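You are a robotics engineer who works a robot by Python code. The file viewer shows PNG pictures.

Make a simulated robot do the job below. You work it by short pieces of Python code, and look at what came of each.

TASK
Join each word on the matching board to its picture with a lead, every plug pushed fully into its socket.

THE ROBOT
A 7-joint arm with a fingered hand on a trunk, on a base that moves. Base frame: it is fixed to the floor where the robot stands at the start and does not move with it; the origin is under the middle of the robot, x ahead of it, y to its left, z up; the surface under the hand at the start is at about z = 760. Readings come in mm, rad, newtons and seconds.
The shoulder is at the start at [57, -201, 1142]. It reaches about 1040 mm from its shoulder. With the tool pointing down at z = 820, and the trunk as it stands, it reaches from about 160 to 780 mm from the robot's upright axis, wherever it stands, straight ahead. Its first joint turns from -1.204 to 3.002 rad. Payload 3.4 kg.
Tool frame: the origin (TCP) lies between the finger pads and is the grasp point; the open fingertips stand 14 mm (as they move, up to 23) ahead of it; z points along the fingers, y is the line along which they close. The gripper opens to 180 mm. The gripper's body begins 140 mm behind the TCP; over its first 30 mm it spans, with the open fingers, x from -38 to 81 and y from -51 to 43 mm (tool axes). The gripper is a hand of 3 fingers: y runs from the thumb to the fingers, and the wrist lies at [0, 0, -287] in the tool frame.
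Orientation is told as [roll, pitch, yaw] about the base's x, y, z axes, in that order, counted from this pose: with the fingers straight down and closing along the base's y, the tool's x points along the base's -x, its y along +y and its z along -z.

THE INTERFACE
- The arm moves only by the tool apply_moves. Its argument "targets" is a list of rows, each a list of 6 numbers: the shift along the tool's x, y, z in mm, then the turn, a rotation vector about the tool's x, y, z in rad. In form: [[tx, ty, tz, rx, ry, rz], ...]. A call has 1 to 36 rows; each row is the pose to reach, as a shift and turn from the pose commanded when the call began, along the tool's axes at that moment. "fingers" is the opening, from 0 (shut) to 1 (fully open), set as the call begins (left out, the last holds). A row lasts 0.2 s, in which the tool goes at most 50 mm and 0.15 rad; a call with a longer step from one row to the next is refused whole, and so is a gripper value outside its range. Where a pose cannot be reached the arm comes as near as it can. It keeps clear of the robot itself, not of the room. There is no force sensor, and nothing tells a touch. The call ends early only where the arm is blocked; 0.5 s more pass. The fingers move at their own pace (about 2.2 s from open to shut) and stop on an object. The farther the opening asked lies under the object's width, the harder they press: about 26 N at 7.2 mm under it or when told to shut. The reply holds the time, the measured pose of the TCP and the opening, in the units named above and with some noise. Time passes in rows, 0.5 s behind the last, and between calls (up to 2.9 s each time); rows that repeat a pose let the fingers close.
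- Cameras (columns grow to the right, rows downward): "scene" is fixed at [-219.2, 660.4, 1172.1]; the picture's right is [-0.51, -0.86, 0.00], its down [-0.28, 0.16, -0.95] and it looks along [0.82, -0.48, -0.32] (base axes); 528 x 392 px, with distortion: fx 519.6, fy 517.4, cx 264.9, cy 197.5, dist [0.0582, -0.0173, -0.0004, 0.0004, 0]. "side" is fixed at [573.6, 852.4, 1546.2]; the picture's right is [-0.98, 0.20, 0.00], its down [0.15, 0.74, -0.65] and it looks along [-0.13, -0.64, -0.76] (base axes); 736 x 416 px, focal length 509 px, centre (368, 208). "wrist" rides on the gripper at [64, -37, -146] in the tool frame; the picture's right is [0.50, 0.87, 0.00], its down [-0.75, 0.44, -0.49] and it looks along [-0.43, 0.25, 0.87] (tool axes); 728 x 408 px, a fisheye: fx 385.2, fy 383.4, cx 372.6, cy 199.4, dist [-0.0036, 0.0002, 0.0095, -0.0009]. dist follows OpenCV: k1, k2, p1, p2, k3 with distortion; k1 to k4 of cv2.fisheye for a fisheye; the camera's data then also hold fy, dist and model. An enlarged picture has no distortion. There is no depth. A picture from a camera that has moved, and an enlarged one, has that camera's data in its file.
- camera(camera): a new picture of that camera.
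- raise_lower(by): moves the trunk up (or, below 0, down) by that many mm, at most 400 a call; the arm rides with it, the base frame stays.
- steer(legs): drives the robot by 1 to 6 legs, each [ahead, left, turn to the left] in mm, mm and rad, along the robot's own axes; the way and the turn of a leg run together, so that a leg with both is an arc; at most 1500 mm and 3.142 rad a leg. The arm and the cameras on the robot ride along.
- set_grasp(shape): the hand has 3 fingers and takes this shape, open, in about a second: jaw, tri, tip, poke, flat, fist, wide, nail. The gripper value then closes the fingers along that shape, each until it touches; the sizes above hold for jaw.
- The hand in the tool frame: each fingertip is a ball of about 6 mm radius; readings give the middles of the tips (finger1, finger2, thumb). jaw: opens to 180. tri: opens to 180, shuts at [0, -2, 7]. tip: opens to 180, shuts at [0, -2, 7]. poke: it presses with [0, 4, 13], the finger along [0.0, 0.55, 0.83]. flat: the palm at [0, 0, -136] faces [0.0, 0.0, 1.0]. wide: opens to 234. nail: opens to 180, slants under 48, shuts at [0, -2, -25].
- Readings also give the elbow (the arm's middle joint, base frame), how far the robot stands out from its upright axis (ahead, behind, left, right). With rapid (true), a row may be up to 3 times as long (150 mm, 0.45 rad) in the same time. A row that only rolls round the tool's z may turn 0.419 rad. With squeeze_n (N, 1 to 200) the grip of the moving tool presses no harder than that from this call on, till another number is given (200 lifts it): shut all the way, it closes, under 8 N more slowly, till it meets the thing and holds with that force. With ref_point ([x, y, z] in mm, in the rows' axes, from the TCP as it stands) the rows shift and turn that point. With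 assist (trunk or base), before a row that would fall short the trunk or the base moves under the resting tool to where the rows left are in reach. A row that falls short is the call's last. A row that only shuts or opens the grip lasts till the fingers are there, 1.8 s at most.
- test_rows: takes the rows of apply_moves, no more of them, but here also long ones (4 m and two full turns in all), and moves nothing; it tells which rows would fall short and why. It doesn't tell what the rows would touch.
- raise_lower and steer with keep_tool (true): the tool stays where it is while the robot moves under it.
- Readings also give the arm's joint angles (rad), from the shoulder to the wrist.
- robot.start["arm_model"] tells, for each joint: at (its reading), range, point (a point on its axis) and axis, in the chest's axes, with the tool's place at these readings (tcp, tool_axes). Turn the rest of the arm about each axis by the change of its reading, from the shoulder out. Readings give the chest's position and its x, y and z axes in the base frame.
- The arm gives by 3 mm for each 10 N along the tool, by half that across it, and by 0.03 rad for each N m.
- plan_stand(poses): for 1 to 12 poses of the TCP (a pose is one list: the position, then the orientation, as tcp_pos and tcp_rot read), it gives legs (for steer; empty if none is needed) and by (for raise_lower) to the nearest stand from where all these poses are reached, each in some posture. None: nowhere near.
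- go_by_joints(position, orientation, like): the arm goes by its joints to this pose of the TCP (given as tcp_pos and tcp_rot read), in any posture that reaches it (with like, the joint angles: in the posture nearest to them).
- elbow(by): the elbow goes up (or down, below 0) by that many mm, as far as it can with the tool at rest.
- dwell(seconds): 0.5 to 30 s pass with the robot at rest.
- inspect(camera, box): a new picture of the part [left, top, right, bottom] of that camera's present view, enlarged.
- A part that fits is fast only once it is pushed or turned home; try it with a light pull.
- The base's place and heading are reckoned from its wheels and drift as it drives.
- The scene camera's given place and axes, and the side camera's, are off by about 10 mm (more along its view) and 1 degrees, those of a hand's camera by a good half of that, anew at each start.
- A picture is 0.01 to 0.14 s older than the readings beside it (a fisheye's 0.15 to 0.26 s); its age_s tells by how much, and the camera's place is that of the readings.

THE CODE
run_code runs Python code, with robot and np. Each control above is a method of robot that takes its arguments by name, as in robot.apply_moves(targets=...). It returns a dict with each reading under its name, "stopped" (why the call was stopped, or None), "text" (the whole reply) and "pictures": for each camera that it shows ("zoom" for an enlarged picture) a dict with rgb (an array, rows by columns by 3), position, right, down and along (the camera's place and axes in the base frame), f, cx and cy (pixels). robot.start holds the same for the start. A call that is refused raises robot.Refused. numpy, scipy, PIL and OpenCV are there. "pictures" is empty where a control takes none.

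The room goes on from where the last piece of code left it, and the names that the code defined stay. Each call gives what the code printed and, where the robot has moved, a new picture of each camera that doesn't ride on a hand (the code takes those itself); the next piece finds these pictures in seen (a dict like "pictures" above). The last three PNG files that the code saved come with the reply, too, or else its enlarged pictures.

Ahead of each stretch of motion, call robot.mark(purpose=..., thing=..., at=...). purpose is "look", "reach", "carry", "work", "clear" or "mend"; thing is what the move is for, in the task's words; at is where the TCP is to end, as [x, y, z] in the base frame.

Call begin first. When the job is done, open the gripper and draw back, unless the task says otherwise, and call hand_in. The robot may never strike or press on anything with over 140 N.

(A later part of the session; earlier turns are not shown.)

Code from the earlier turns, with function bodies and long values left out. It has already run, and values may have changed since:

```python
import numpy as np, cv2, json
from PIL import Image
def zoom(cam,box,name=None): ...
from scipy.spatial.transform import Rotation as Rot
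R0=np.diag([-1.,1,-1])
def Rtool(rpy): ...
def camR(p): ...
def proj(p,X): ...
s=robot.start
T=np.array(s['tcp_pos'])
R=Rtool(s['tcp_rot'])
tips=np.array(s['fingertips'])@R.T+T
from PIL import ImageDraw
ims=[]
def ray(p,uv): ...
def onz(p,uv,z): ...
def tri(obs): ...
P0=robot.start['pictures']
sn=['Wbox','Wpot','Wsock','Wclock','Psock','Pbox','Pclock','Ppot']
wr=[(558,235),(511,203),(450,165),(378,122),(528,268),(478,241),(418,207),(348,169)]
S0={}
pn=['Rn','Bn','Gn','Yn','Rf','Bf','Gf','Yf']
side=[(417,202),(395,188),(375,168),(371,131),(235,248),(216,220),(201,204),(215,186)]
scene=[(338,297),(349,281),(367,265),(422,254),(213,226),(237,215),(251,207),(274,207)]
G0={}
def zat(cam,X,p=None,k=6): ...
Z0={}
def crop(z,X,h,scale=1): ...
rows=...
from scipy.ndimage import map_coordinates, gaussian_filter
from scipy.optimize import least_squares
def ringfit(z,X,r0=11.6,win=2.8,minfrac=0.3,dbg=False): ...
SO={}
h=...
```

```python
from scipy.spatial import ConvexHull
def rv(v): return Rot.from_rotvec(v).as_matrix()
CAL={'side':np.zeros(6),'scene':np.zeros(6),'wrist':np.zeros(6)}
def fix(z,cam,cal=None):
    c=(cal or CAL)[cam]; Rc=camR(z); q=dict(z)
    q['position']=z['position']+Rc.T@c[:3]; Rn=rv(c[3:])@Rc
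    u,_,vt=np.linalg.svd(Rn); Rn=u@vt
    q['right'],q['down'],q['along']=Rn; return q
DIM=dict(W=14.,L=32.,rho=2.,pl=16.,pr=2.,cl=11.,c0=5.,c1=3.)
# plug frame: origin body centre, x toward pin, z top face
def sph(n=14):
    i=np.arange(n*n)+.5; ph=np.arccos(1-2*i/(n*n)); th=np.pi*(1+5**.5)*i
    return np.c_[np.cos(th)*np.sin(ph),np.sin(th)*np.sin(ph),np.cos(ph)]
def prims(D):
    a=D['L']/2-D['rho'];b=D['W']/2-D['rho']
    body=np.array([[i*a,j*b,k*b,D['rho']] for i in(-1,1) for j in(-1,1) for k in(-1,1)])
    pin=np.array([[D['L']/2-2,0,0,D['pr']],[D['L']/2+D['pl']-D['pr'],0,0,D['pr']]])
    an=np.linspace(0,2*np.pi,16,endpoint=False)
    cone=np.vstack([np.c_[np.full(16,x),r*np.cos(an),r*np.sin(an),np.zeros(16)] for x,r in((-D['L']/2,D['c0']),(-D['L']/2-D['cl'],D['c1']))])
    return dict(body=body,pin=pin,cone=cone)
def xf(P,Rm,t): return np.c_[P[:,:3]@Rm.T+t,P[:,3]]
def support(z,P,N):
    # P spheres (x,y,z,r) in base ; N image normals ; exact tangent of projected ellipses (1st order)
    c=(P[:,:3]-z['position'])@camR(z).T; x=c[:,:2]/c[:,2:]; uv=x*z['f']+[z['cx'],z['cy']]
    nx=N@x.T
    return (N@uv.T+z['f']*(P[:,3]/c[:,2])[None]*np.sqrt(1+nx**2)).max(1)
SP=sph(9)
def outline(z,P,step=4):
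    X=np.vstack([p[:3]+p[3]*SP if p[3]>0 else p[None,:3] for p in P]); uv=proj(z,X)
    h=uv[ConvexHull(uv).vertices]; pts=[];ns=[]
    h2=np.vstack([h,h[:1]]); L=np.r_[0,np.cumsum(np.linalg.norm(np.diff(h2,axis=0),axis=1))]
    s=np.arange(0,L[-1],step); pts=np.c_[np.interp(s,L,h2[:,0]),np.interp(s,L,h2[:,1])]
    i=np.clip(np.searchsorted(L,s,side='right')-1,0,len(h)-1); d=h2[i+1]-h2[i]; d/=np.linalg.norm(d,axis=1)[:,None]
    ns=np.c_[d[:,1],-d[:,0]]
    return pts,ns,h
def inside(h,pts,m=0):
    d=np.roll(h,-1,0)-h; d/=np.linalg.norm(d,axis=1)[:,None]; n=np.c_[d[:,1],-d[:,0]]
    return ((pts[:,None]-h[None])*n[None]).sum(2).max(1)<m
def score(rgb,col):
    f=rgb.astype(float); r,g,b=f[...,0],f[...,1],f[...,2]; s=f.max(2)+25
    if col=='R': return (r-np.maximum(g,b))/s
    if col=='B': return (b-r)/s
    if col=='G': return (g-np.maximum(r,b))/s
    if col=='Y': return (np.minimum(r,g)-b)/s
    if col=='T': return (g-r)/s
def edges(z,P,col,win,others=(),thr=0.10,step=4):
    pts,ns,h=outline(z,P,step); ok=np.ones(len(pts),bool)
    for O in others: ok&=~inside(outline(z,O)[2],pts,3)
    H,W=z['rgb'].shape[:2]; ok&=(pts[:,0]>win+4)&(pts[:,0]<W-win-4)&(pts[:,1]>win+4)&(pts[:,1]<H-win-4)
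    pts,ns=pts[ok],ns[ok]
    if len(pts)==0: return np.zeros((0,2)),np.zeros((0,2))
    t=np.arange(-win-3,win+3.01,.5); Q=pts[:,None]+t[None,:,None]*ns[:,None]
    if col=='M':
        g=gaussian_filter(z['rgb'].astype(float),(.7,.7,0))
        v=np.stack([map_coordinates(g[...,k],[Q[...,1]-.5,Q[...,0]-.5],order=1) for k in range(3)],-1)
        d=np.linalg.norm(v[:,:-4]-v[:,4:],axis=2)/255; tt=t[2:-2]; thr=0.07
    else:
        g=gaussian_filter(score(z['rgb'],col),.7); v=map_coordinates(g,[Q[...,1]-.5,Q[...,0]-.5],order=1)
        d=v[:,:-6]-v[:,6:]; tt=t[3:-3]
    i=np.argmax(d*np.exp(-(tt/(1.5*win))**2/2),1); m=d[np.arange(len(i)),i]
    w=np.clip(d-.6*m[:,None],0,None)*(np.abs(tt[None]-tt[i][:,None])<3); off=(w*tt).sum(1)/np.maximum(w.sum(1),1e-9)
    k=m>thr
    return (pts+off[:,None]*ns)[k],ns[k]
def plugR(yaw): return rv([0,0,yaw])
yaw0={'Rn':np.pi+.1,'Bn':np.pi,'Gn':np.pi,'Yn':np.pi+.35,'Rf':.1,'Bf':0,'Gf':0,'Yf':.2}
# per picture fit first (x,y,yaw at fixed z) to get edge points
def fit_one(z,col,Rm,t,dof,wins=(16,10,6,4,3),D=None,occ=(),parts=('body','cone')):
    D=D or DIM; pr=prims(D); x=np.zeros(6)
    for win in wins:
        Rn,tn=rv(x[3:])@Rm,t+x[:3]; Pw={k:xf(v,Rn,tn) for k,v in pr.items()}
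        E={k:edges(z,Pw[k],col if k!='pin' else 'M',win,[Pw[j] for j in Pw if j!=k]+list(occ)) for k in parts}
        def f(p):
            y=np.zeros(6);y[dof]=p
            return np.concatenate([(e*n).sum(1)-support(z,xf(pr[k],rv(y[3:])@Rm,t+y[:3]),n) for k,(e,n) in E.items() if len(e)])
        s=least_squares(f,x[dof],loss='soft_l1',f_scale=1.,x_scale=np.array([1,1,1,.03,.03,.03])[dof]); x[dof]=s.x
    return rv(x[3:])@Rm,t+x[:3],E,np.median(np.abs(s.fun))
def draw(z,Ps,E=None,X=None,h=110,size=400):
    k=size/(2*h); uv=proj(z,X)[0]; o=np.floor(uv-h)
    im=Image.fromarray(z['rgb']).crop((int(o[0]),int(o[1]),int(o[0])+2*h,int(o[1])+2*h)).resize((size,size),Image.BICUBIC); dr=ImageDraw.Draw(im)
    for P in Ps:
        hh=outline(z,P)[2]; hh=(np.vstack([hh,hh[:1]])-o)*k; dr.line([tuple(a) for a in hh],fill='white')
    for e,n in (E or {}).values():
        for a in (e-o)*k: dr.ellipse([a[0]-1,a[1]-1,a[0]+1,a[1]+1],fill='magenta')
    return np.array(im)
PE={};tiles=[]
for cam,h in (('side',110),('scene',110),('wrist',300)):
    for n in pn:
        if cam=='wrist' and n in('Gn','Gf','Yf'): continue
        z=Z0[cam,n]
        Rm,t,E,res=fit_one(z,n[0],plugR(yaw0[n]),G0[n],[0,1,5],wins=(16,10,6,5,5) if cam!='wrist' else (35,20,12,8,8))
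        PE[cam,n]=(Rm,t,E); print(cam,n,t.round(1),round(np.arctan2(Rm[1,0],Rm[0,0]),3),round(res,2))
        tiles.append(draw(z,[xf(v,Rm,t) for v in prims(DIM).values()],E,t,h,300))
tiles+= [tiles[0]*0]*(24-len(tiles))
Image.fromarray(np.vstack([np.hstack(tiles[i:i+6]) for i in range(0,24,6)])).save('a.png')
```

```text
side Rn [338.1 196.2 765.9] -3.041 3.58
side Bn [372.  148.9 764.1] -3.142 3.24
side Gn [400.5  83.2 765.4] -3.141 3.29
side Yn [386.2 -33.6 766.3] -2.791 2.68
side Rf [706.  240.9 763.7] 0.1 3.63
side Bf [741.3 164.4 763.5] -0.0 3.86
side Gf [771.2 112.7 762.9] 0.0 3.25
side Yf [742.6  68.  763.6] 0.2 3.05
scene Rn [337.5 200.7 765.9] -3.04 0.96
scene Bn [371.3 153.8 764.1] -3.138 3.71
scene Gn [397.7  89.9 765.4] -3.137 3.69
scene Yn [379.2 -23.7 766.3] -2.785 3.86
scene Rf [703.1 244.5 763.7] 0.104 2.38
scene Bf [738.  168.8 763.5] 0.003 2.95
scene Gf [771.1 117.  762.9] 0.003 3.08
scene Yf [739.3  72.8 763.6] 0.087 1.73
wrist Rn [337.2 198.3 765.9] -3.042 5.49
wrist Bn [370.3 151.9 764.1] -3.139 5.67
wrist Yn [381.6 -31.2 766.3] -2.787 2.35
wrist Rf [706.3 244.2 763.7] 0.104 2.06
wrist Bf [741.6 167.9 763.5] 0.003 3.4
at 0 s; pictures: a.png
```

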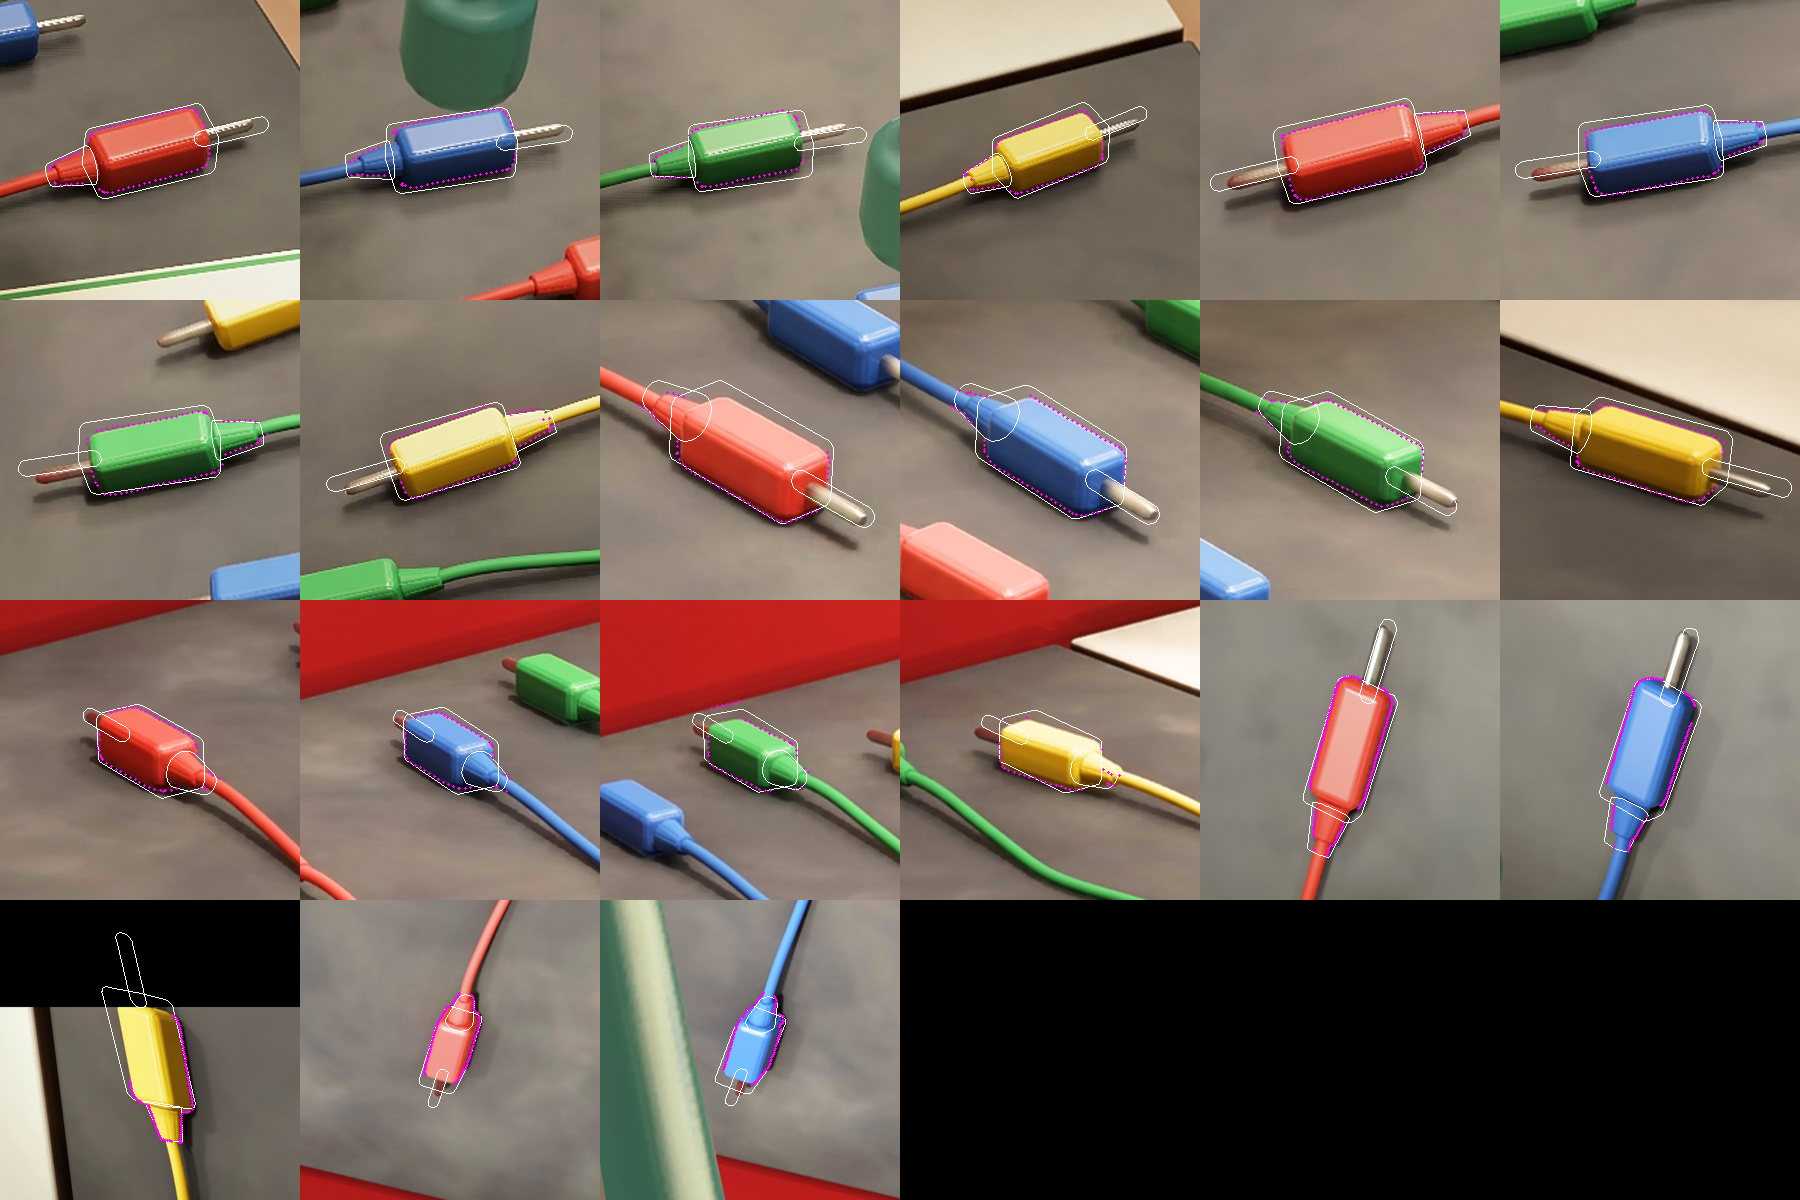

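```python
NU=np.c_[np.cos(np.arange(72)*np.pi/36),np.sin(np.arange(72)*np.pi/36)]
def sdist(z,P,e):
    c=(P[:,:3]-z['position'])@camR(z).T; x=c[:,:2]/c[:,2:]
    if len(P)>2:
        try: h=x[ConvexHull(x).vertices]
        except Exception: h=x[:2]
    else: h=x
    d=np.roll(h,-1,0)-h; d/=np.maximum(np.linalg.norm(d,axis=1),1e-12)[:,None]
    N=np.vstack([NU,np.c_[d[:,1],-d[:,0]]])
    return (e@N.T-support(z,P,N)[None]).max(1)
DIM=dict(W=12.,L=30.,rho=2.,pl=14.,pr=1.8,cl=10.,c0=4.,c1=2.5)
def fit_one(z,col,Rm,t,dof,wins=(16,10,6,4,3),D=None,occ=(),parts=('body','cone')):
    D=D or DIM; pr=prims(D); x=np.zeros(6)
    for it,win in enumerate(wins):
        Rn,tn=rv(x[3:])@Rm,t+x[:3]; Pw={k:xf(v,Rn,tn) for k,v in pr.items()}
        E={k:edges(z,Pw[k],col if k!='pin' else 'M',win if k!='pin' else min(win,4),[Pw[j] for j in Pw if j!=k]+list(occ)) for k in parts if k!='pin' or it>=len(wins)-2}
        def f(p):
            y=np.zeros(6);y[dof]=p
            return np.concatenate([sdist(z,xf(pr[k],rv(y[3:])@Rm,t+y[:3]),e) for k,(e,n) in E.items() if len(e)])
        s=least_squares(f,x[dof],loss='soft_l1',f_scale=1.,x_scale=np.array([1,1,1,.03,.03,.03])[dof],diff_step=None); x[dof]=s.x
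    return rv(x[3:])@Rm,t+x[:3],E,np.median(np.abs(s.fun))
tiles=[]
for cam,h in (('side',110),('scene',110),('wrist',300)):
    for n in pn:
        if cam=='wrist' and n in('Gn','Gf','Yf'): continue
        z=Z0[cam,n]
        Rm,t,E,res=fit_one(z,n[0],PE[cam,n][0],PE[cam,n][1],[0,1,5],wins=(8,6,5,4,4) if cam!='wrist' else (15,12,8,6,6),parts=('body','cone','pin'))
        PE[cam,n]=(Rm,t,E); print(cam,n,t.round(1),round(np.arctan2(Rm[1,0],Rm[0,0]),3),round(res,2))
        tiles.append(draw(z,[xf(v,Rm,t) for v in prims(DIM).values()],E,t,h,300))
tiles+= [tiles[0]*0]*(24-len(tiles))
Image.fromarray(np.vstack([np.hstack(tiles[i:i+6]) for i in range(0,24,6)])).save('a.png')
```

```text
side Rn [338.9 196.  765.9] -3.017 0.99
side Bn [371.1 148.3 764.1] -3.099 0.8
side Gn [401.9  82.1 765.4] -3.04 0.82
side Yn [386.9 -32.6 766.3] -2.844 1.18
side Rf [705.1 241.3 763.7] 0.131 1.23
side Bf [740.4 165.4 763.5] 0.061 0.82
side Gf [769.8 114.1 762.9] 0.111 0.8
side Yf [741.5  68.5 763.6] 0.325 1.3
scene Rn [335.  202.2 765.9] -3.018 0.62
scene Bn [369.2 154.3 764.1] -3.1 0.76
scene Gn [396.6  89.7 765.4] -3.061 0.66
scene Yn [378.5 -22.2 766.3] -2.888 1.04
scene Rf [704.3 244.6 763.7] 0.137 1.33
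scene Bf [737.9 169.4 763.5] 0.054 0.73
scene Gf [767.6 118.3 762.9] 0.09 0.46
scene Yf [735.8  74.9 763.6] 0.254 0.54
wrist Rn [336.1 198.  765.9] -3.014 3.07
wrist Bn [369.  151.5 764.1] -3.098 2.97
wrist Yn [383.2 -29.3 766.3] -2.857 1.59
wrist Rf [703.  243.9 763.7] 0.129 2.13
wrist Bf [738.  168.2 763.5] 0.053 1.72
at 0 s; pictures: a.png
```

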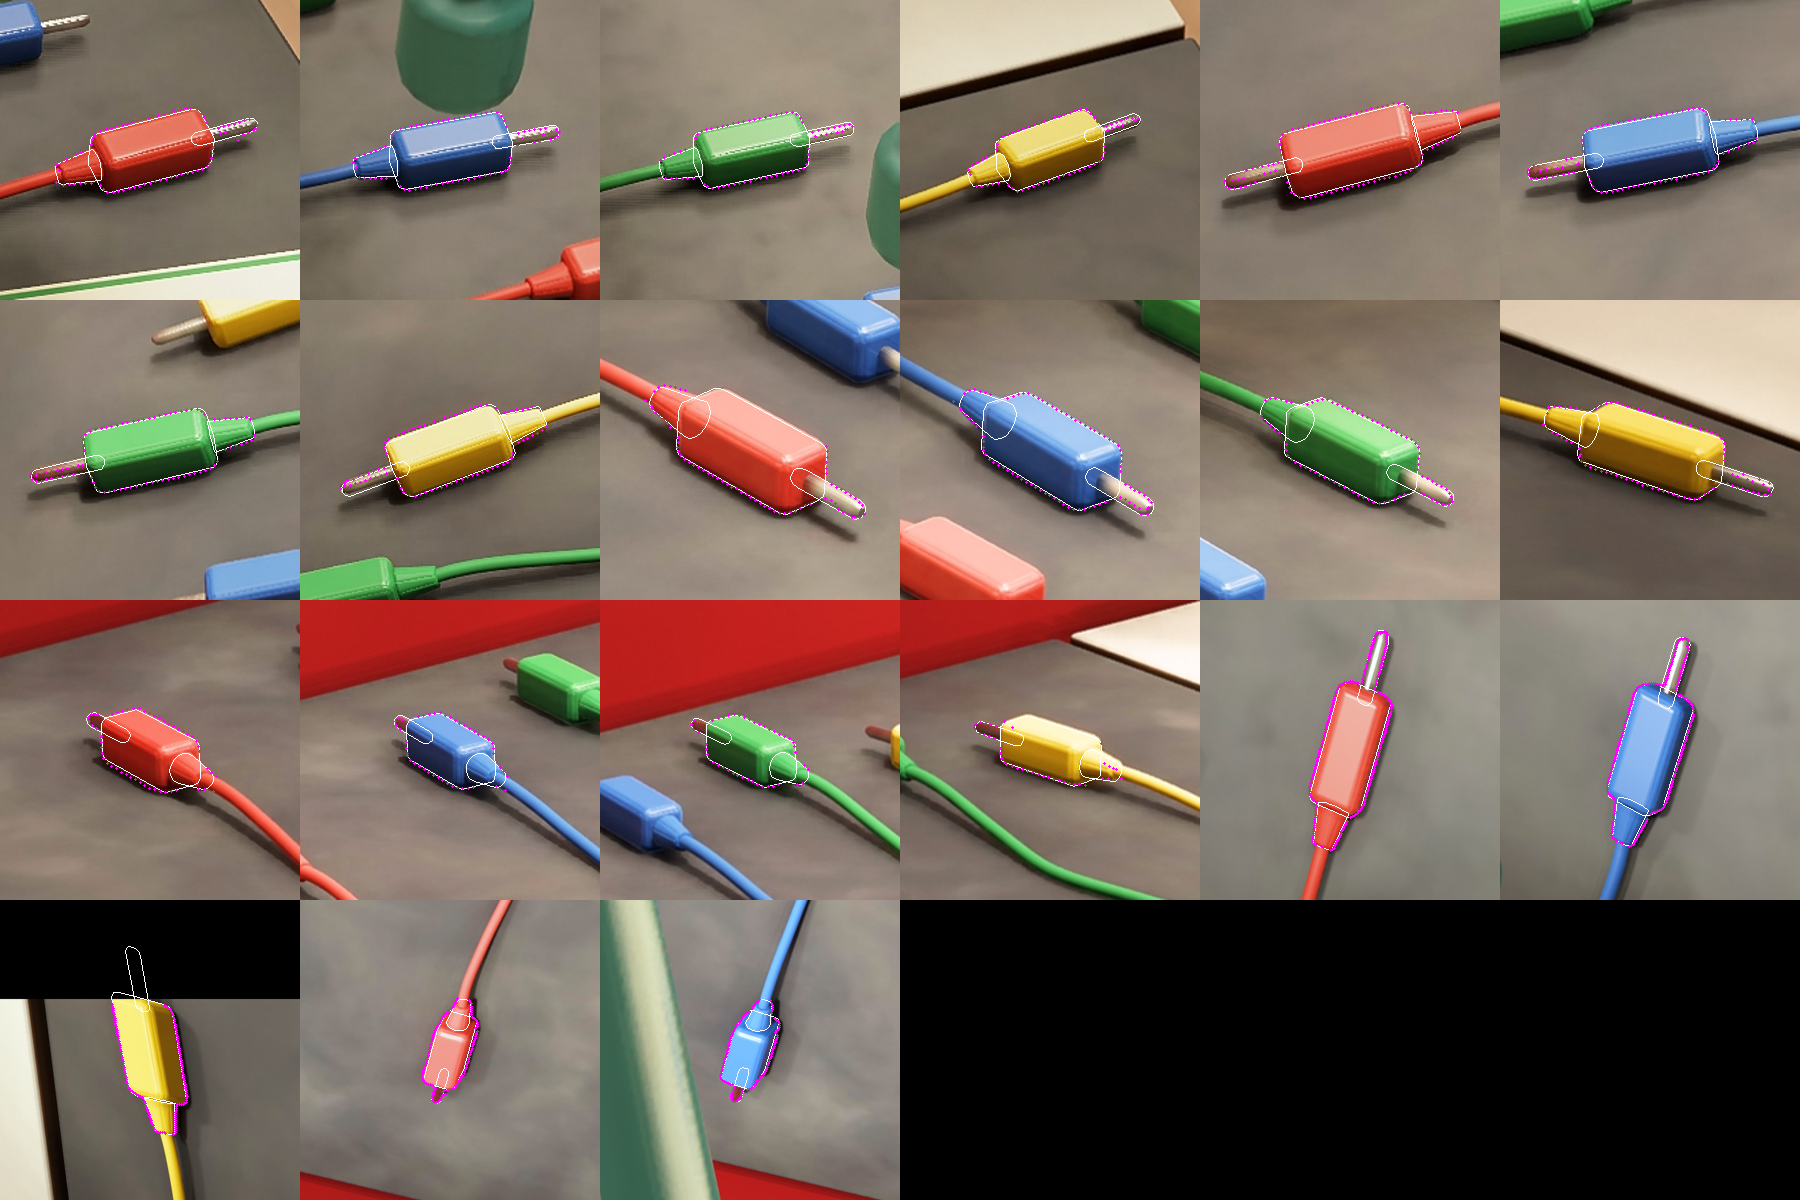

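```python
PAD=dict(R=12.,off=6.,zb=6.,zt=-19.,rb=6.,rt=2.)   # relative to tip middle, along tool z
FD=np.array([[np.cos(np.pi/6),.5,0],[-np.cos(np.pi/6),.5,0],[0,-1,0]])
def padprim(tip,i,Pd=None):
    Pd=Pd or PAD; c=np.array(tip)+Pd['off']*FD[i]; an=np.linspace(0,2*np.pi,20,endpoint=False); o=[]
    for zz,r in ((Pd['zb']-Pd['rb'],Pd['rb']),(Pd['zt']+Pd['rt'],Pd['rt'])):
        o.append(np.c_[c[0]+(Pd['R']-r)*np.cos(an),c[1]+(Pd['R']-r)*np.sin(an),np.full(20,c[2]+zz),np.full(20,r)])
    return np.vstack(o)
def linkprim(tip,i):
    t=np.array(tip,float); return np.array([[*(t+[0,0,-15]),7.5],[*(t+[0,0,-45]),8.5]])
def ballprim(tip): return np.array([[*tip,6.5],[*(np.array(tip)+[0,0,-5]),6.5]])
def fit_pad(z,Pw,occ,wins):
    x=np.zeros(2); Rc=camR(z)
    for win in wins:
        d=x@Rc[:2]; sh=lambda P:P+np.r_[d,0]
        e,n=edges(z,sh(Pw),'T',win,[sh(o) for o in occ],thr=0.06)
        if len(e)<8: return None,None
        s=least_squares(lambda p:sdist(z,Pw+np.r_[p@Rc[:2],0],e),x,loss='soft_l1'); x=s.x
    return e,x@Rc[:2]
tips0=np.array([96*FD[i]+[0,0,6.8] for i in range(3)])
PO=[];tiles=[]
for cam,idx in (('scene',(0,1,2)),('side',(0,1)),('wrist',(0,1,2))):
    for i in idx:
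        Pw=xf(padprim(tips0[i],i),R,T); c=Pw[:,:3].mean(0)
        if cam=='wrist':
            uv=proj(P0[cam],c)[0]; z=zoom('wrist',[uv[0]-55,uv[1]-55,uv[0]+55,uv[1]+55]); wins=(50,30,15,8,6);h=300
        else: z=zat(cam,c); wins=(25,15,8,5,4);h=110
        occ=[xf(linkprim(tips0[i],i),R,T)]
        e,d=fit_pad(z,Pw,occ,wins); print(cam,i,d.round(1),len(e))
        PO.append((cam,i,z,e)); tiles.append(draw(z,[Pw+np.r_[d,0]],{'a':(e,e)},c+d,h,400))
Image.fromarray(np.vstack([np.hstack(tiles[:4]),np.hstack(tiles[4:])])).save('a.png')
```

```text
scene 0 [2.4 3.9 0.2] 98
scene 1 [ 1.3  2.3 -0.2] 72
scene 2 [ 1.9  3.6 -0.6] 66
side 0 [-2.2  1.3 -0.7] 67
side 1 [-4.2  0.9 -0. ] 71
wrist 0 [-3.5  6.5  0.1] 144
wrist 1 [2.7 0.2 1.4] 45
wrist 2 [-3.3  5.2 -0.2] 93
at 0 s; pictures: a.png
```

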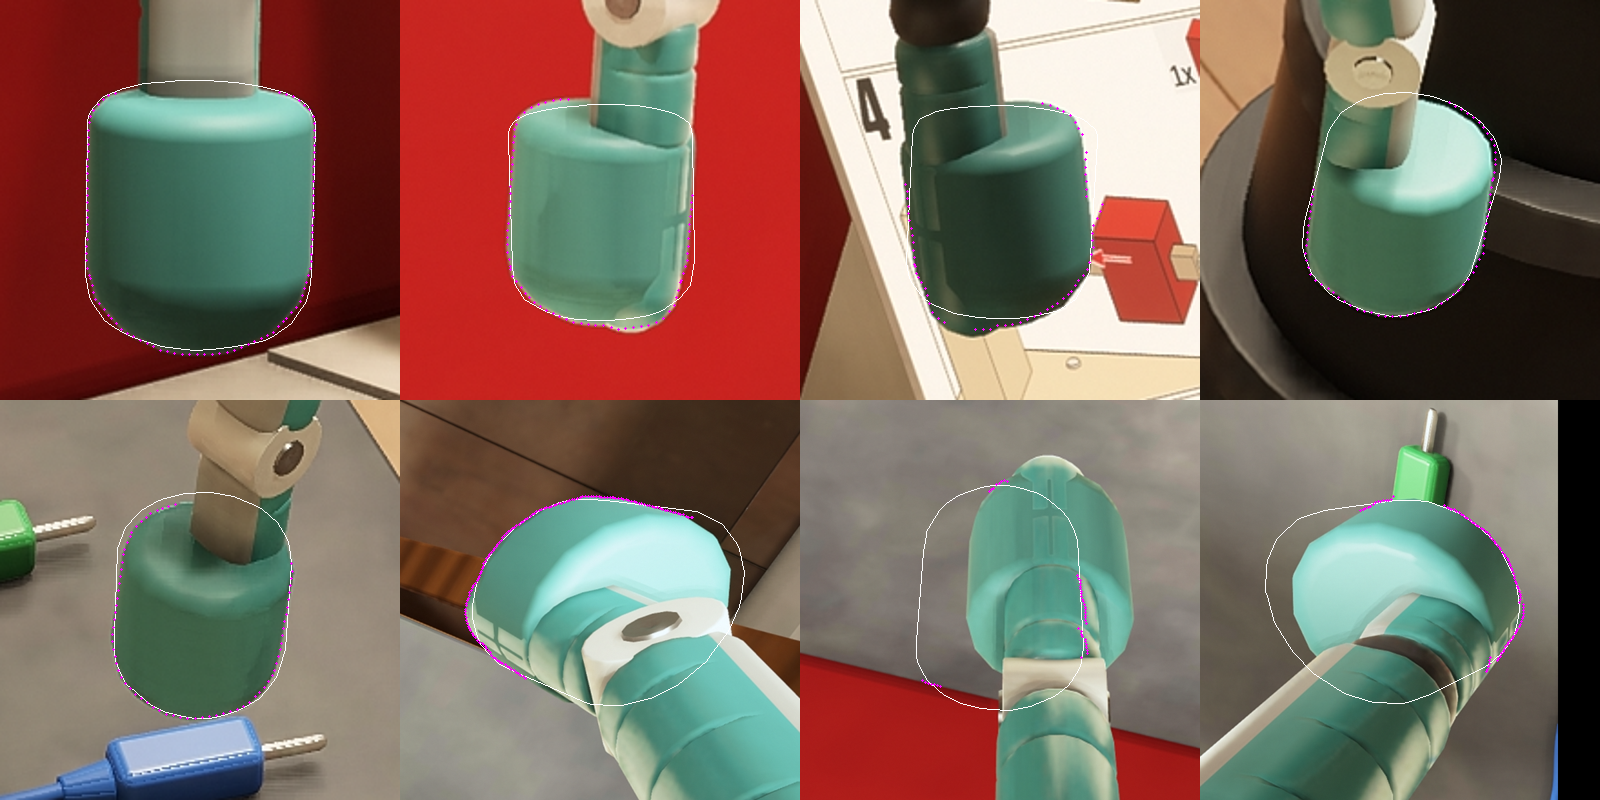

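```python
PAD=dict(Ra=11.3,Rb=12.,off=5.,zb=5.5,zt=-19.,rb=6.,rt=2.,tilt=.1,br=6.5)
def fframe(i,tilt):
    d=FD[i]; zz=np.array([0,0,1.]); a=np.cos(tilt)*zz-np.sin(tilt)*d; r=np.cos(tilt)*d+np.sin(tilt)*zz
    return np.c_[r,np.cross(a,r),a]
AN=np.linspace(0,2*np.pi,20,endpoint=False)
def padprim(tip,i,Pd=None,tilt=None):
    Pd=Pd or PAD; o=[]
    for zz,r in ((Pd['zb']-Pd['rb'],Pd['rb']),(Pd['zt']+Pd['rt'],Pd['rt'])):
        o.append(np.c_[Pd['off']+(Pd['Ra']-r)*np.cos(AN),(Pd['Rb']-r)*np.sin(AN),np.full(20,zz),np.full(20,r)])
    o.append([[0,0,0,Pd['br']]])
    return xf(np.vstack(o),fframe(i,Pd['tilt'] if tilt is None else tilt),np.array(tip,float))
def linkprim(tip,i,tilt=None):
    return xf(np.array([[0,0,-15,8.],[1,0,-35,9.5],[3,0,-60,10]]),fframe(i,PAD['tilt'] if tilt is None else tilt),np.array(tip,float))
def sub(e,n=40): return e[np.linspace(0,len(e)-1,min(n,len(e))).astype(int)] if len(e) else e
PO=[(c,i,z,e) for c,i,z,e in PO]
def BA0(usepads):
    dk=['W','L','rho','pl','pr','cl','c0','c1']; pk=['Ra','Rb','off','zb','zt','rb','tilt']
    x0=np.r_[CAL['side'],CAL['scene'],CAL['wrist'],np.array([SK[n][:2] for n in sn]).ravel(),ZB,np.array([PL[n] for n in pn]).ravel(),ZP,[DIM[k] for k in dk],[PAD[k] for k in pk],np.zeros(6)]
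    def un(x):
        cal=dict(side=x[0:6],scene=x[6:12],wrist=x[12:18]); S=x[18:34].reshape(8,2); zb=x[34]; P=x[35:59].reshape(8,3); zp=x[59]
        return cal,S,zb,P,zp,dict(zip(dk,x[60:68])),{**PAD,**dict(zip(pk,x[68:75]))},x[75:81]
    def f(x):
        cal,S,zb,P,zp,D,Pd,dT=un(x); r=[]; pr=prims(D)
        for cam in cal:
            for j,n in enumerate(sn):
                z=fix(Z0[cam,n],cam,cal); r.append((proj(z,[*S[j],zb])[0]+.5*0-(SO[cam,n]['uv']+.5))/(.3 if cam!='wrist' else .6))
            sg=(5,.012) if cam!='wrist' else (3.5,.007)
            r.append(cal[cam][:3]/sg[0]); r.append(cal[cam][3:]/sg[1])
        for (cam,n),(Rm,t,E) in PE.items():
            j=pn.index(n); z=fix(Z0[cam,n],cam,cal)
            for k,(e,_) in E.items():
                if len(e): r.append(sdist(z,xf(pr[k],plugR(P[j,2]),np.r_[P[j,:2],zp]),sub(e,25 if k=='body' else 8))/(2 if cam!='wrist' else 4))
        for cam,i,z,e in usepads:
            Rr,Tt=(R,T) if cam=='wrist' else (rv(dT[3:])@R,T+dT[:3])
            r.append(sdist(fix(z,cam,cal),xf(padprim(tips0[i],i,Pd),Rr,Tt),sub(e,30))/(2 if cam!='wrist' else 5))
        r.append(dT/[.4,.4,.4,.002,.002,.002])
        r.append((np.array([Pd[k] for k in pk])-[11.3,12,5,5.5,-19,6,.1])/[1,1,1,.7,2,1,.05])
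        return np.concatenate(r)
    s=least_squares(f,x0,loss='soft_l1',x_scale='jac',max_nfev=25)
    J=s.jac; sd=np.sqrt(np.diag(np.linalg.inv(J.T@J)))
    return un(s.x),un(sd),s
SK={n:S0[n].copy() for n in sn}; ZB=799.; ZP=765.
PL={n:np.r_[PE['side',n][1][:2],np.arctan2(PE['side',n][0][1,0],PE['side',n][0][0,0])] for n in pn}
def take(o):
    global ZB,ZP
    cal,S,ZB,P,ZP,D,Pd,dT=o; CAL.update(cal); DIM.update(D); PAD.update(Pd)
    for j,n in enumerate(sn): SK[n]=np.r_[S[j],ZB]
    for j,n in enumerate(pn): PL[n]=P[j]
import time; t0=time.time()
o,sd,s=BA0([p for p in PO if p[0]!='wrist']); take(o); print(time.time()-t0)
PO2=[];tiles=[]
for cam,i,z,e in PO:
    zf=fix(z,cam); Pw=xf(padprim(tips0[i],i),R,T); c=Pw[:,:3].mean(0)
    e,d=fit_pad(zf,Pw,[xf(linkprim(tips0[i],i),R,T)],(30,15,8,6) if cam=='wrist' else (6,4)); print(cam,i,d.round(1),len(e))
    PO2.append((cam,i,z,e)); tiles.append(draw(zf,[Pw+np.r_[d,0]],{'a':(e,e)},c+d,300 if cam=='wrist' else 110,400))
Image.fromarray(np.vstack([np.hstack(tiles[:4]),np.hstack(tiles[4:])])).save('a.png')
np.set_printoptions(precision=3,suppress=True,linewidth=170)
print(o);print(sd)
```

```text
83.63966250419617
scene 0 [ 0.2  0.5 -0.1] 94
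scene 1 [ 0.1 -0.1  0.3] 69
scene 2 [0.6 0.5 0.7] 68
side 0 [ 1.2  0.2 -0.3] 60
side 1 [ 1.4 -0.5  0.2] 64
wrist 0 [ 1.2 -0.6  0.4] 162
wrist 1 [ 1.3 -0.9  0.4] 177
wrist 2 [ 1.  -0.8  0.3] 86
({'side': array([-3.938, -3.651,  0.573,  0.001,  0.001, -0.001]), 'scene': array([ 6.334,  1.896,  6.59 , -0.006,  0.003,  0.007]), 'wrist': array([-6.806,  1.958,  0.558, -0.   ,  0.004,  0.004])}, array([[384.973, 562.81 ],
       [382.775, 476.784],
       [380.587, 390.763],
       [378.364, 304.705],
       [443.099, 561.327],
       [440.871, 475.311],
       [438.641, 389.247],
       [436.489, 303.21 ]]), np.float64(798.7308042527941), array([[342.49 , 191.083,  -3.016],
       [375.172, 144.912,  -3.098],
       [405.574,  77.697,  -3.062],
       [390.716, -38.088,  -2.871],
       [709.599, 237.753,   0.131],
       [744.806, 161.98 ,   0.052],
       [774.192, 111.313,   0.109],
       [746.   ,  65.218,   0.305]]), np.float64(765.3244028501208), {'W': np.float64(13.060117205147451), 'L': np.float64(29.9363023095155), 'rho': np.float64(3.0079695128919757), 'pl': np.float64(13.596650869504492), 'pr': np.float64(1.4017880745112297), 'cl': np.float64(10.168514151818421), 'c0': np.float64(4.570675055618339), 'c1': np.float64(2.7334916367565136)}, {'Ra': np.float64(11.66723840187134), 'Rb': np.float64(11.624179791358742), 'off': np.float64(5.204995964300874), 'zb': np.float64(5.7383194558000925), 'zt': np.float64(-20.36832693279936), 'rb': np.float64(9.087956092852536), 'rt': 2.0, 'tilt': np.float64(-0.07321733849881415), 'br': 6.5}, array([ 1.204, -0.36 ,  0.079, -0.005, -0.002, -0.002]))
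({'side': array([2.469, 0.97 , 1.94 , 0.001, 0.002, 0.002]), 'scene': array([2.012, 0.75 , 2.24 , 0.   , 0.002, 0.001]), 'wrist': array([1.173, 1.52 , 0.982, 0.001, 0.001, 0.002])}, array([[2.015, 0.897],
       [1.961, 0.769],
       [1.933, 0.682],
       [1.93 , 0.657],
       [2.029, 0.925],
       [1.977, 0.802],
       [1.949, 0.72 ],
       [1.947, 0.695]]), np.float64(0.7212987030933148), array([[1.968, 0.739, 0.005],
       [2.   , 0.806, 0.005],
       [2.07 , 0.934, 0.009],
       [2.182, 1.173, 0.008],
       [2.179, 1.18 , 0.006],
       [2.26 , 1.302, 0.006],
       [2.333, 1.425, 0.01 ],
       [2.339, 1.424, 0.011]]), np.float64(0.7939936013638936), {'W': np.float64(0.17685525662070165), 'L': np.float64(0.2754403967910523), 'rho': np.float64(0.30373484383925364), 'pl': np.float64(0.24773280440293444), 'pr': np.float64(0.07061290437753447), 'cl': np.float64(0.24873597738001205), 'c0': np.float64(0.16857599293928321), 'c1': np.float64(0.11929425848621743)}, {'Ra': np.float64(0.11437672473976468), 'Rb': np.float64(0.09937427748123774), 'off': np.float64(0.2803865805717009), 'zb': np.float64(0.3943218193454758), 'zt': np.float64(0.26300043996143124), 'rb': np.float64(0.7242914333207192), 'rt': 2.0, 'tilt': np.float64(0.01343836303922123), 'br': 6.5}, array([1.918, 0.618, 0.407, 0.002, 0.001, 0.003]))
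at 0 s; pictures: a.png
```

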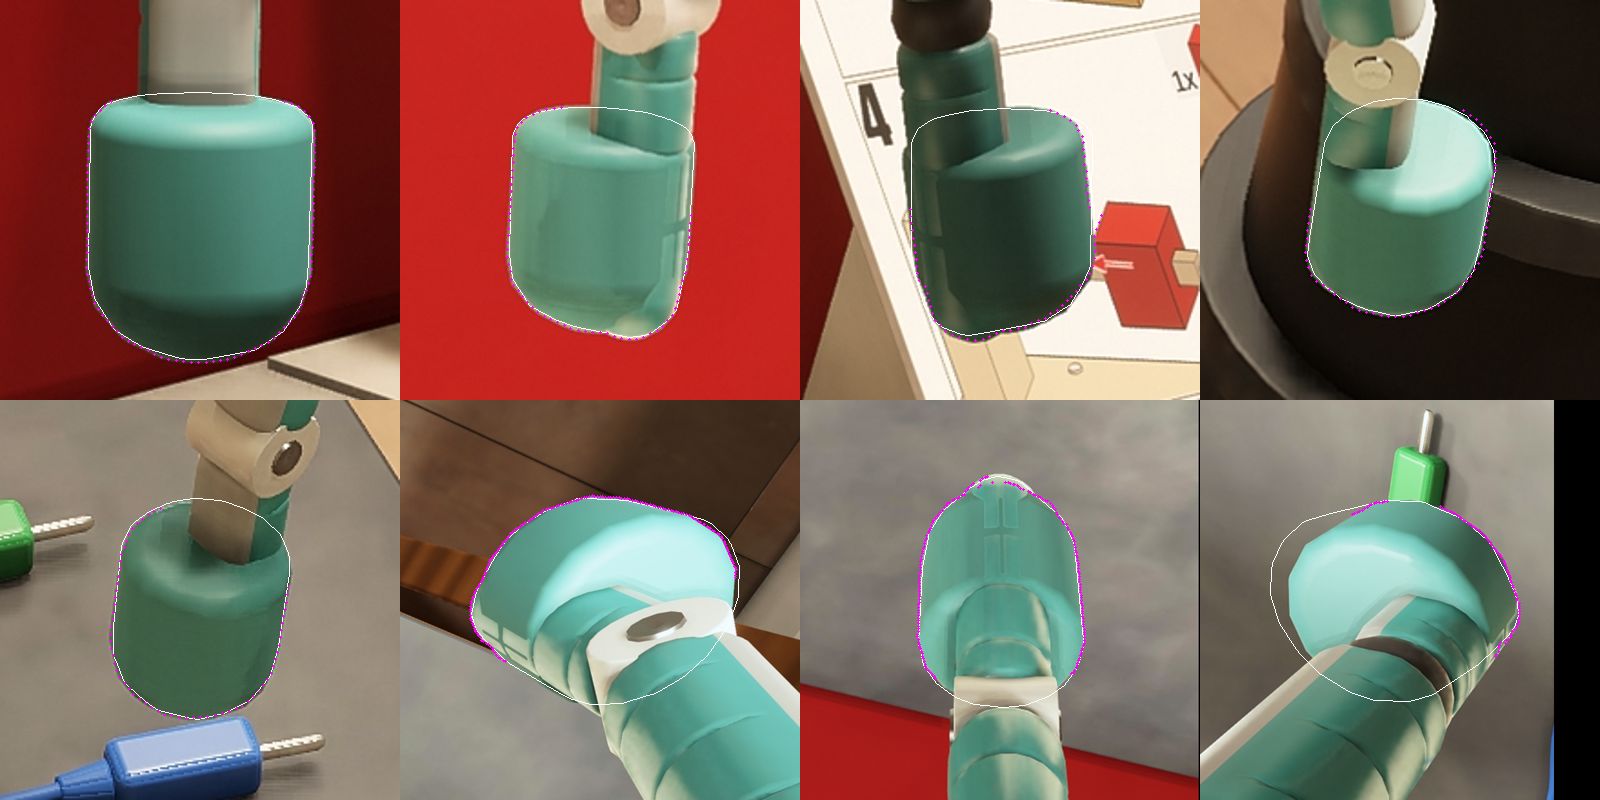

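```python
DIM={k:float(v) for k,v in DIM.items()}; PAD={k:float(v) for k,v in PAD.items()}
DIM.update(W=12.7,rho=2.5,pr=1.7,pl=14.,L=30.,cl=10.,c0=4.4,c1=2.6)
# observation: dict(cam, z(no rgb), kind, name, uv, sig, shot)
def lite(z): return {k:v for k,v in z.items() if k!='rgb'}
OBS=[]; SHOT={0:(R.copy(),T.copy())}
for cam in CAL:
    for n in sn:
        zf=fix(Z0[cam,n],cam); o_=ringfit(zf,SK[n],r0=10.6,win=1.5)
        OBS.append(dict(cam=cam,z=lite(Z0[cam,n]),kind='S',name=n,uv=o_['uv']+.5,sig=.1,shot=0))
YAW={n:[] for n in pn}
for (cam,n) in PE:
    zf=fix(Z0[cam,n],cam)
    Rm,t,E,res=fit_one(zf,n[0],plugR(PL[n][2]),np.r_[PL[n][:2],ZP],[0,1,5],wins=(5,4,4) if cam!='wrist' else (8,6,6),parts=('body','cone','pin'))
    OBS.append(dict(cam=cam,z=lite(Z0[cam,n]),kind='P',name=n,uv=proj(zf,t)[0],sig=.25,shot=0)); YAW[n].append(np.arctan2(Rm[1,0],Rm[0,0]))
print({n:np.round(v,3) for n,v in YAW.items()})
for cam,i,z,e in PO2:
    zf=fix(z,cam); Pw=xf(padprim(tips0[i],i),R,T)
    e,d=fit_pad(zf,Pw,[xf(linkprim(tips0[i],i),R,T)],(30,15,8,6) if cam=='wrist' else (6,4))
    OBS.append(dict(cam=cam,z=lite(z),kind='T',name=tips0[i],uv=proj(zf,R@tips0[i]+T+d)[0],sig=.3,shot=0))
SIG=[.3,.3,.3,.0015,.0015,.0015]
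def BA(verbose=True):
    global ZB,ZP
    shots=sorted({o['shot'] for o in OBS}); ns=len(shots)
    x0=np.r_[CAL['side'],CAL['scene'],CAL['wrist'],np.array([SK[n][:2] for n in sn]).ravel(),ZB,np.array([PL[n][:2] for n in pn]).ravel(),ZP,np.zeros(6*ns)]
    RC=np.array([camR(o['z']) for o in OBS]); u,_,vt=np.linalg.svd(RC); RC=u@vt
    PC=np.array([o['z']['position'] for o in OBS]); ci=np.array([('side','scene','wrist').index(o['cam']) for o in OBS])
    XY=np.array([(o['uv']-[o['z']['cx'],o['z']['cy']])/o['z']['f'] for o in OBS]); si=np.array([shots.index(o['shot']) for o in OBS])
    TS=np.array([SHOT[o['shot']][1] for o in OBS]); sg=np.array([o['sig'] for o in OBS])
    kS=np.array([o['kind']=='S' for o in OBS]);kP=np.array([o['kind']=='P' for o in OBS]);kT=np.array([o['kind']=='T' for o in OBS])
    iS=[sn.index(o['name']) for o in OBS if o['kind']=='S'];iP=[pn.index(o['name']) for o in OBS if o['kind']=='P']
    XT=np.array([SHOT[o['shot']][0]@o['name'] for o in OBS if o['kind']=='T']); wr=ci==2
    def f(x):
        cal=x[:18].reshape(3,6); X=np.zeros((len(OBS),3)); d=x[52:].reshape(ns,6)
        X[kS]=np.c_[x[18:34].reshape(8,2),np.full(8,x[34])][iS]; X[kP]=np.c_[x[35:51].reshape(8,2),np.full(8,x[51])][iP]; X[kT]=XT+TS[kT]
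        dd=d[si]; a=kT&~wr; X[a]+=dd[a,:3]+np.cross(dd[a,3:],X[a]-TS[a]); a=wr&~kT; X[a]-=dd[a,:3]+np.cross(dd[a,3:],X[a]-TS[a])
        c=np.einsum('nij,nj->ni',RC,X-PC)-cal[ci,:3]; c=np.einsum('nij,nj->ni',rv(cal[:,3:])[ci],c)
        r=(c[:,:2]-XY*c[:,2:])/sg[:,None]
        return np.r_[r.ravel(),(cal/np.array([[7,7,12,.012,.012,.012]]*2+[[5,5,5,.007,.007,.007]])).ravel(),(d/SIG).ravel()]
    s=least_squares(f,x0,x_scale='jac',loss='soft_l1',f_scale=2.5); x=s.x
    sd=np.sqrt(np.diag(np.linalg.inv(s.jac.T@s.jac)))
    for j,c in enumerate(('side','scene','wrist')): CAL[c]=x[6*j:6*j+6].copy()
    ZB,ZP=x[34],x[51]
    for j,n in enumerate(sn): SK[n]=np.r_[x[18+2*j:20+2*j],ZB]
    for j,n in enumerate(pn): PL[n][:2]=x[35+2*j:37+2*j]
    global DSH; DSH={k:x[52+6*j:58+6*j] for j,k in enumerate(shots)}
    res=s.fun[:2*len(OBS)].reshape(-1,2)*sg[:,None]
    if verbose:
        for c in CAL: print(c,CAL[c].round(4),'rms',[ (k,np.sqrt((res[m&(ci==('side','scene','wrist').index(c))]**2).mean()).round(2)) for k,m in (('S',kS),('P',kP),('T',kT))])
        print('ZB,ZP',ZB,ZP,'sd',sd[18:20],sd[34],sd[35:37],sd[51])
    return res
res=BA(); print(SK); print(PL); print(DSH); print(res[-8:])
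```

```text
{'Rn': array([-3.033, -3.017, -3.018]), 'Bn': array([-3.12 , -3.096, -3.097]), 'Gn': array([-3.044, -3.056]), 'Yn': array([-2.853, -2.881, -2.857]), 'Rf': array([0.13 , 0.134, 0.128]), 'Bf': array([0.059, 0.053, 0.049]), 'Gf': array([0.108, 0.098]), 'Yf': array([0.278, 0.281])}
side [-2.166 -4.416  1.051  0.002  0.001  0.001] rms [('S', np.float64(0.02)), ('P', np.float64(0.08)), ('T', np.float64(0.18))]
scene [ 8.01   2.252  6.22  -0.006  0.005  0.007] rms [('S', np.float64(0.02)), ('P', np.float64(0.07)), ('T', np.float64(0.28))]
wrist [-6.001  1.114  0.557  0.     0.002  0.005] rms [('S', np.float64(0.01)), ('P', np.float64(0.05)), ('T', np.float64(0.08))]
ZB,ZP 799.0582432231662 765.6884948204246 sd [0.631 0.542] 0.48213225807666027 [0.446 0.434] 0.5552007812488549
{'Wbox': array([383.261, 563.064, 799.058]), 'Wpot': array([381.196, 477.155, 799.058]), 'Wsock': array([379.132, 391.262, 799.058]), 'Wclock': array([377.046, 305.354, 799.058]), 'Psock': array([441.334, 561.686, 799.058]), 'Pbox': array([439.228, 475.783, 799.058]), 'Pclock': array([437.127, 389.854, 799.058]), 'Ppot': array([435.097, 303.958, 799.058])}
{'Rn': array([341.455, 192.006,  -3.016]), 'Bn': array([374.204, 145.939,  -3.098]), 'Gn': array([404.871,  78.814,  -3.062]), 'Yn': array([389.929, -36.732,  -2.871]), 'Rf': array([707.873, 239.018,   0.131]), 'Bf': array([743.076, 163.5  ,   0.052]), 'Gf': array([772.41 , 112.909,   0.109]), 'Yf': array([744.515,  66.896,   0.305])}
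{0: array([ 0.002,  0.02 ,  0.   , -0.001, -0.001, -0.   ])}
[[ 0.002 -0.28 ]
 [-0.185 -0.097]
 [ 0.49   0.331]
 [-0.107 -0.236]
 [ 0.099  0.227]
 [-0.069  0.075]
 [ 0.058 -0.048]
 [ 0.068  0.135]]
at 0 s; pictures: none, as the robot has not moved
```

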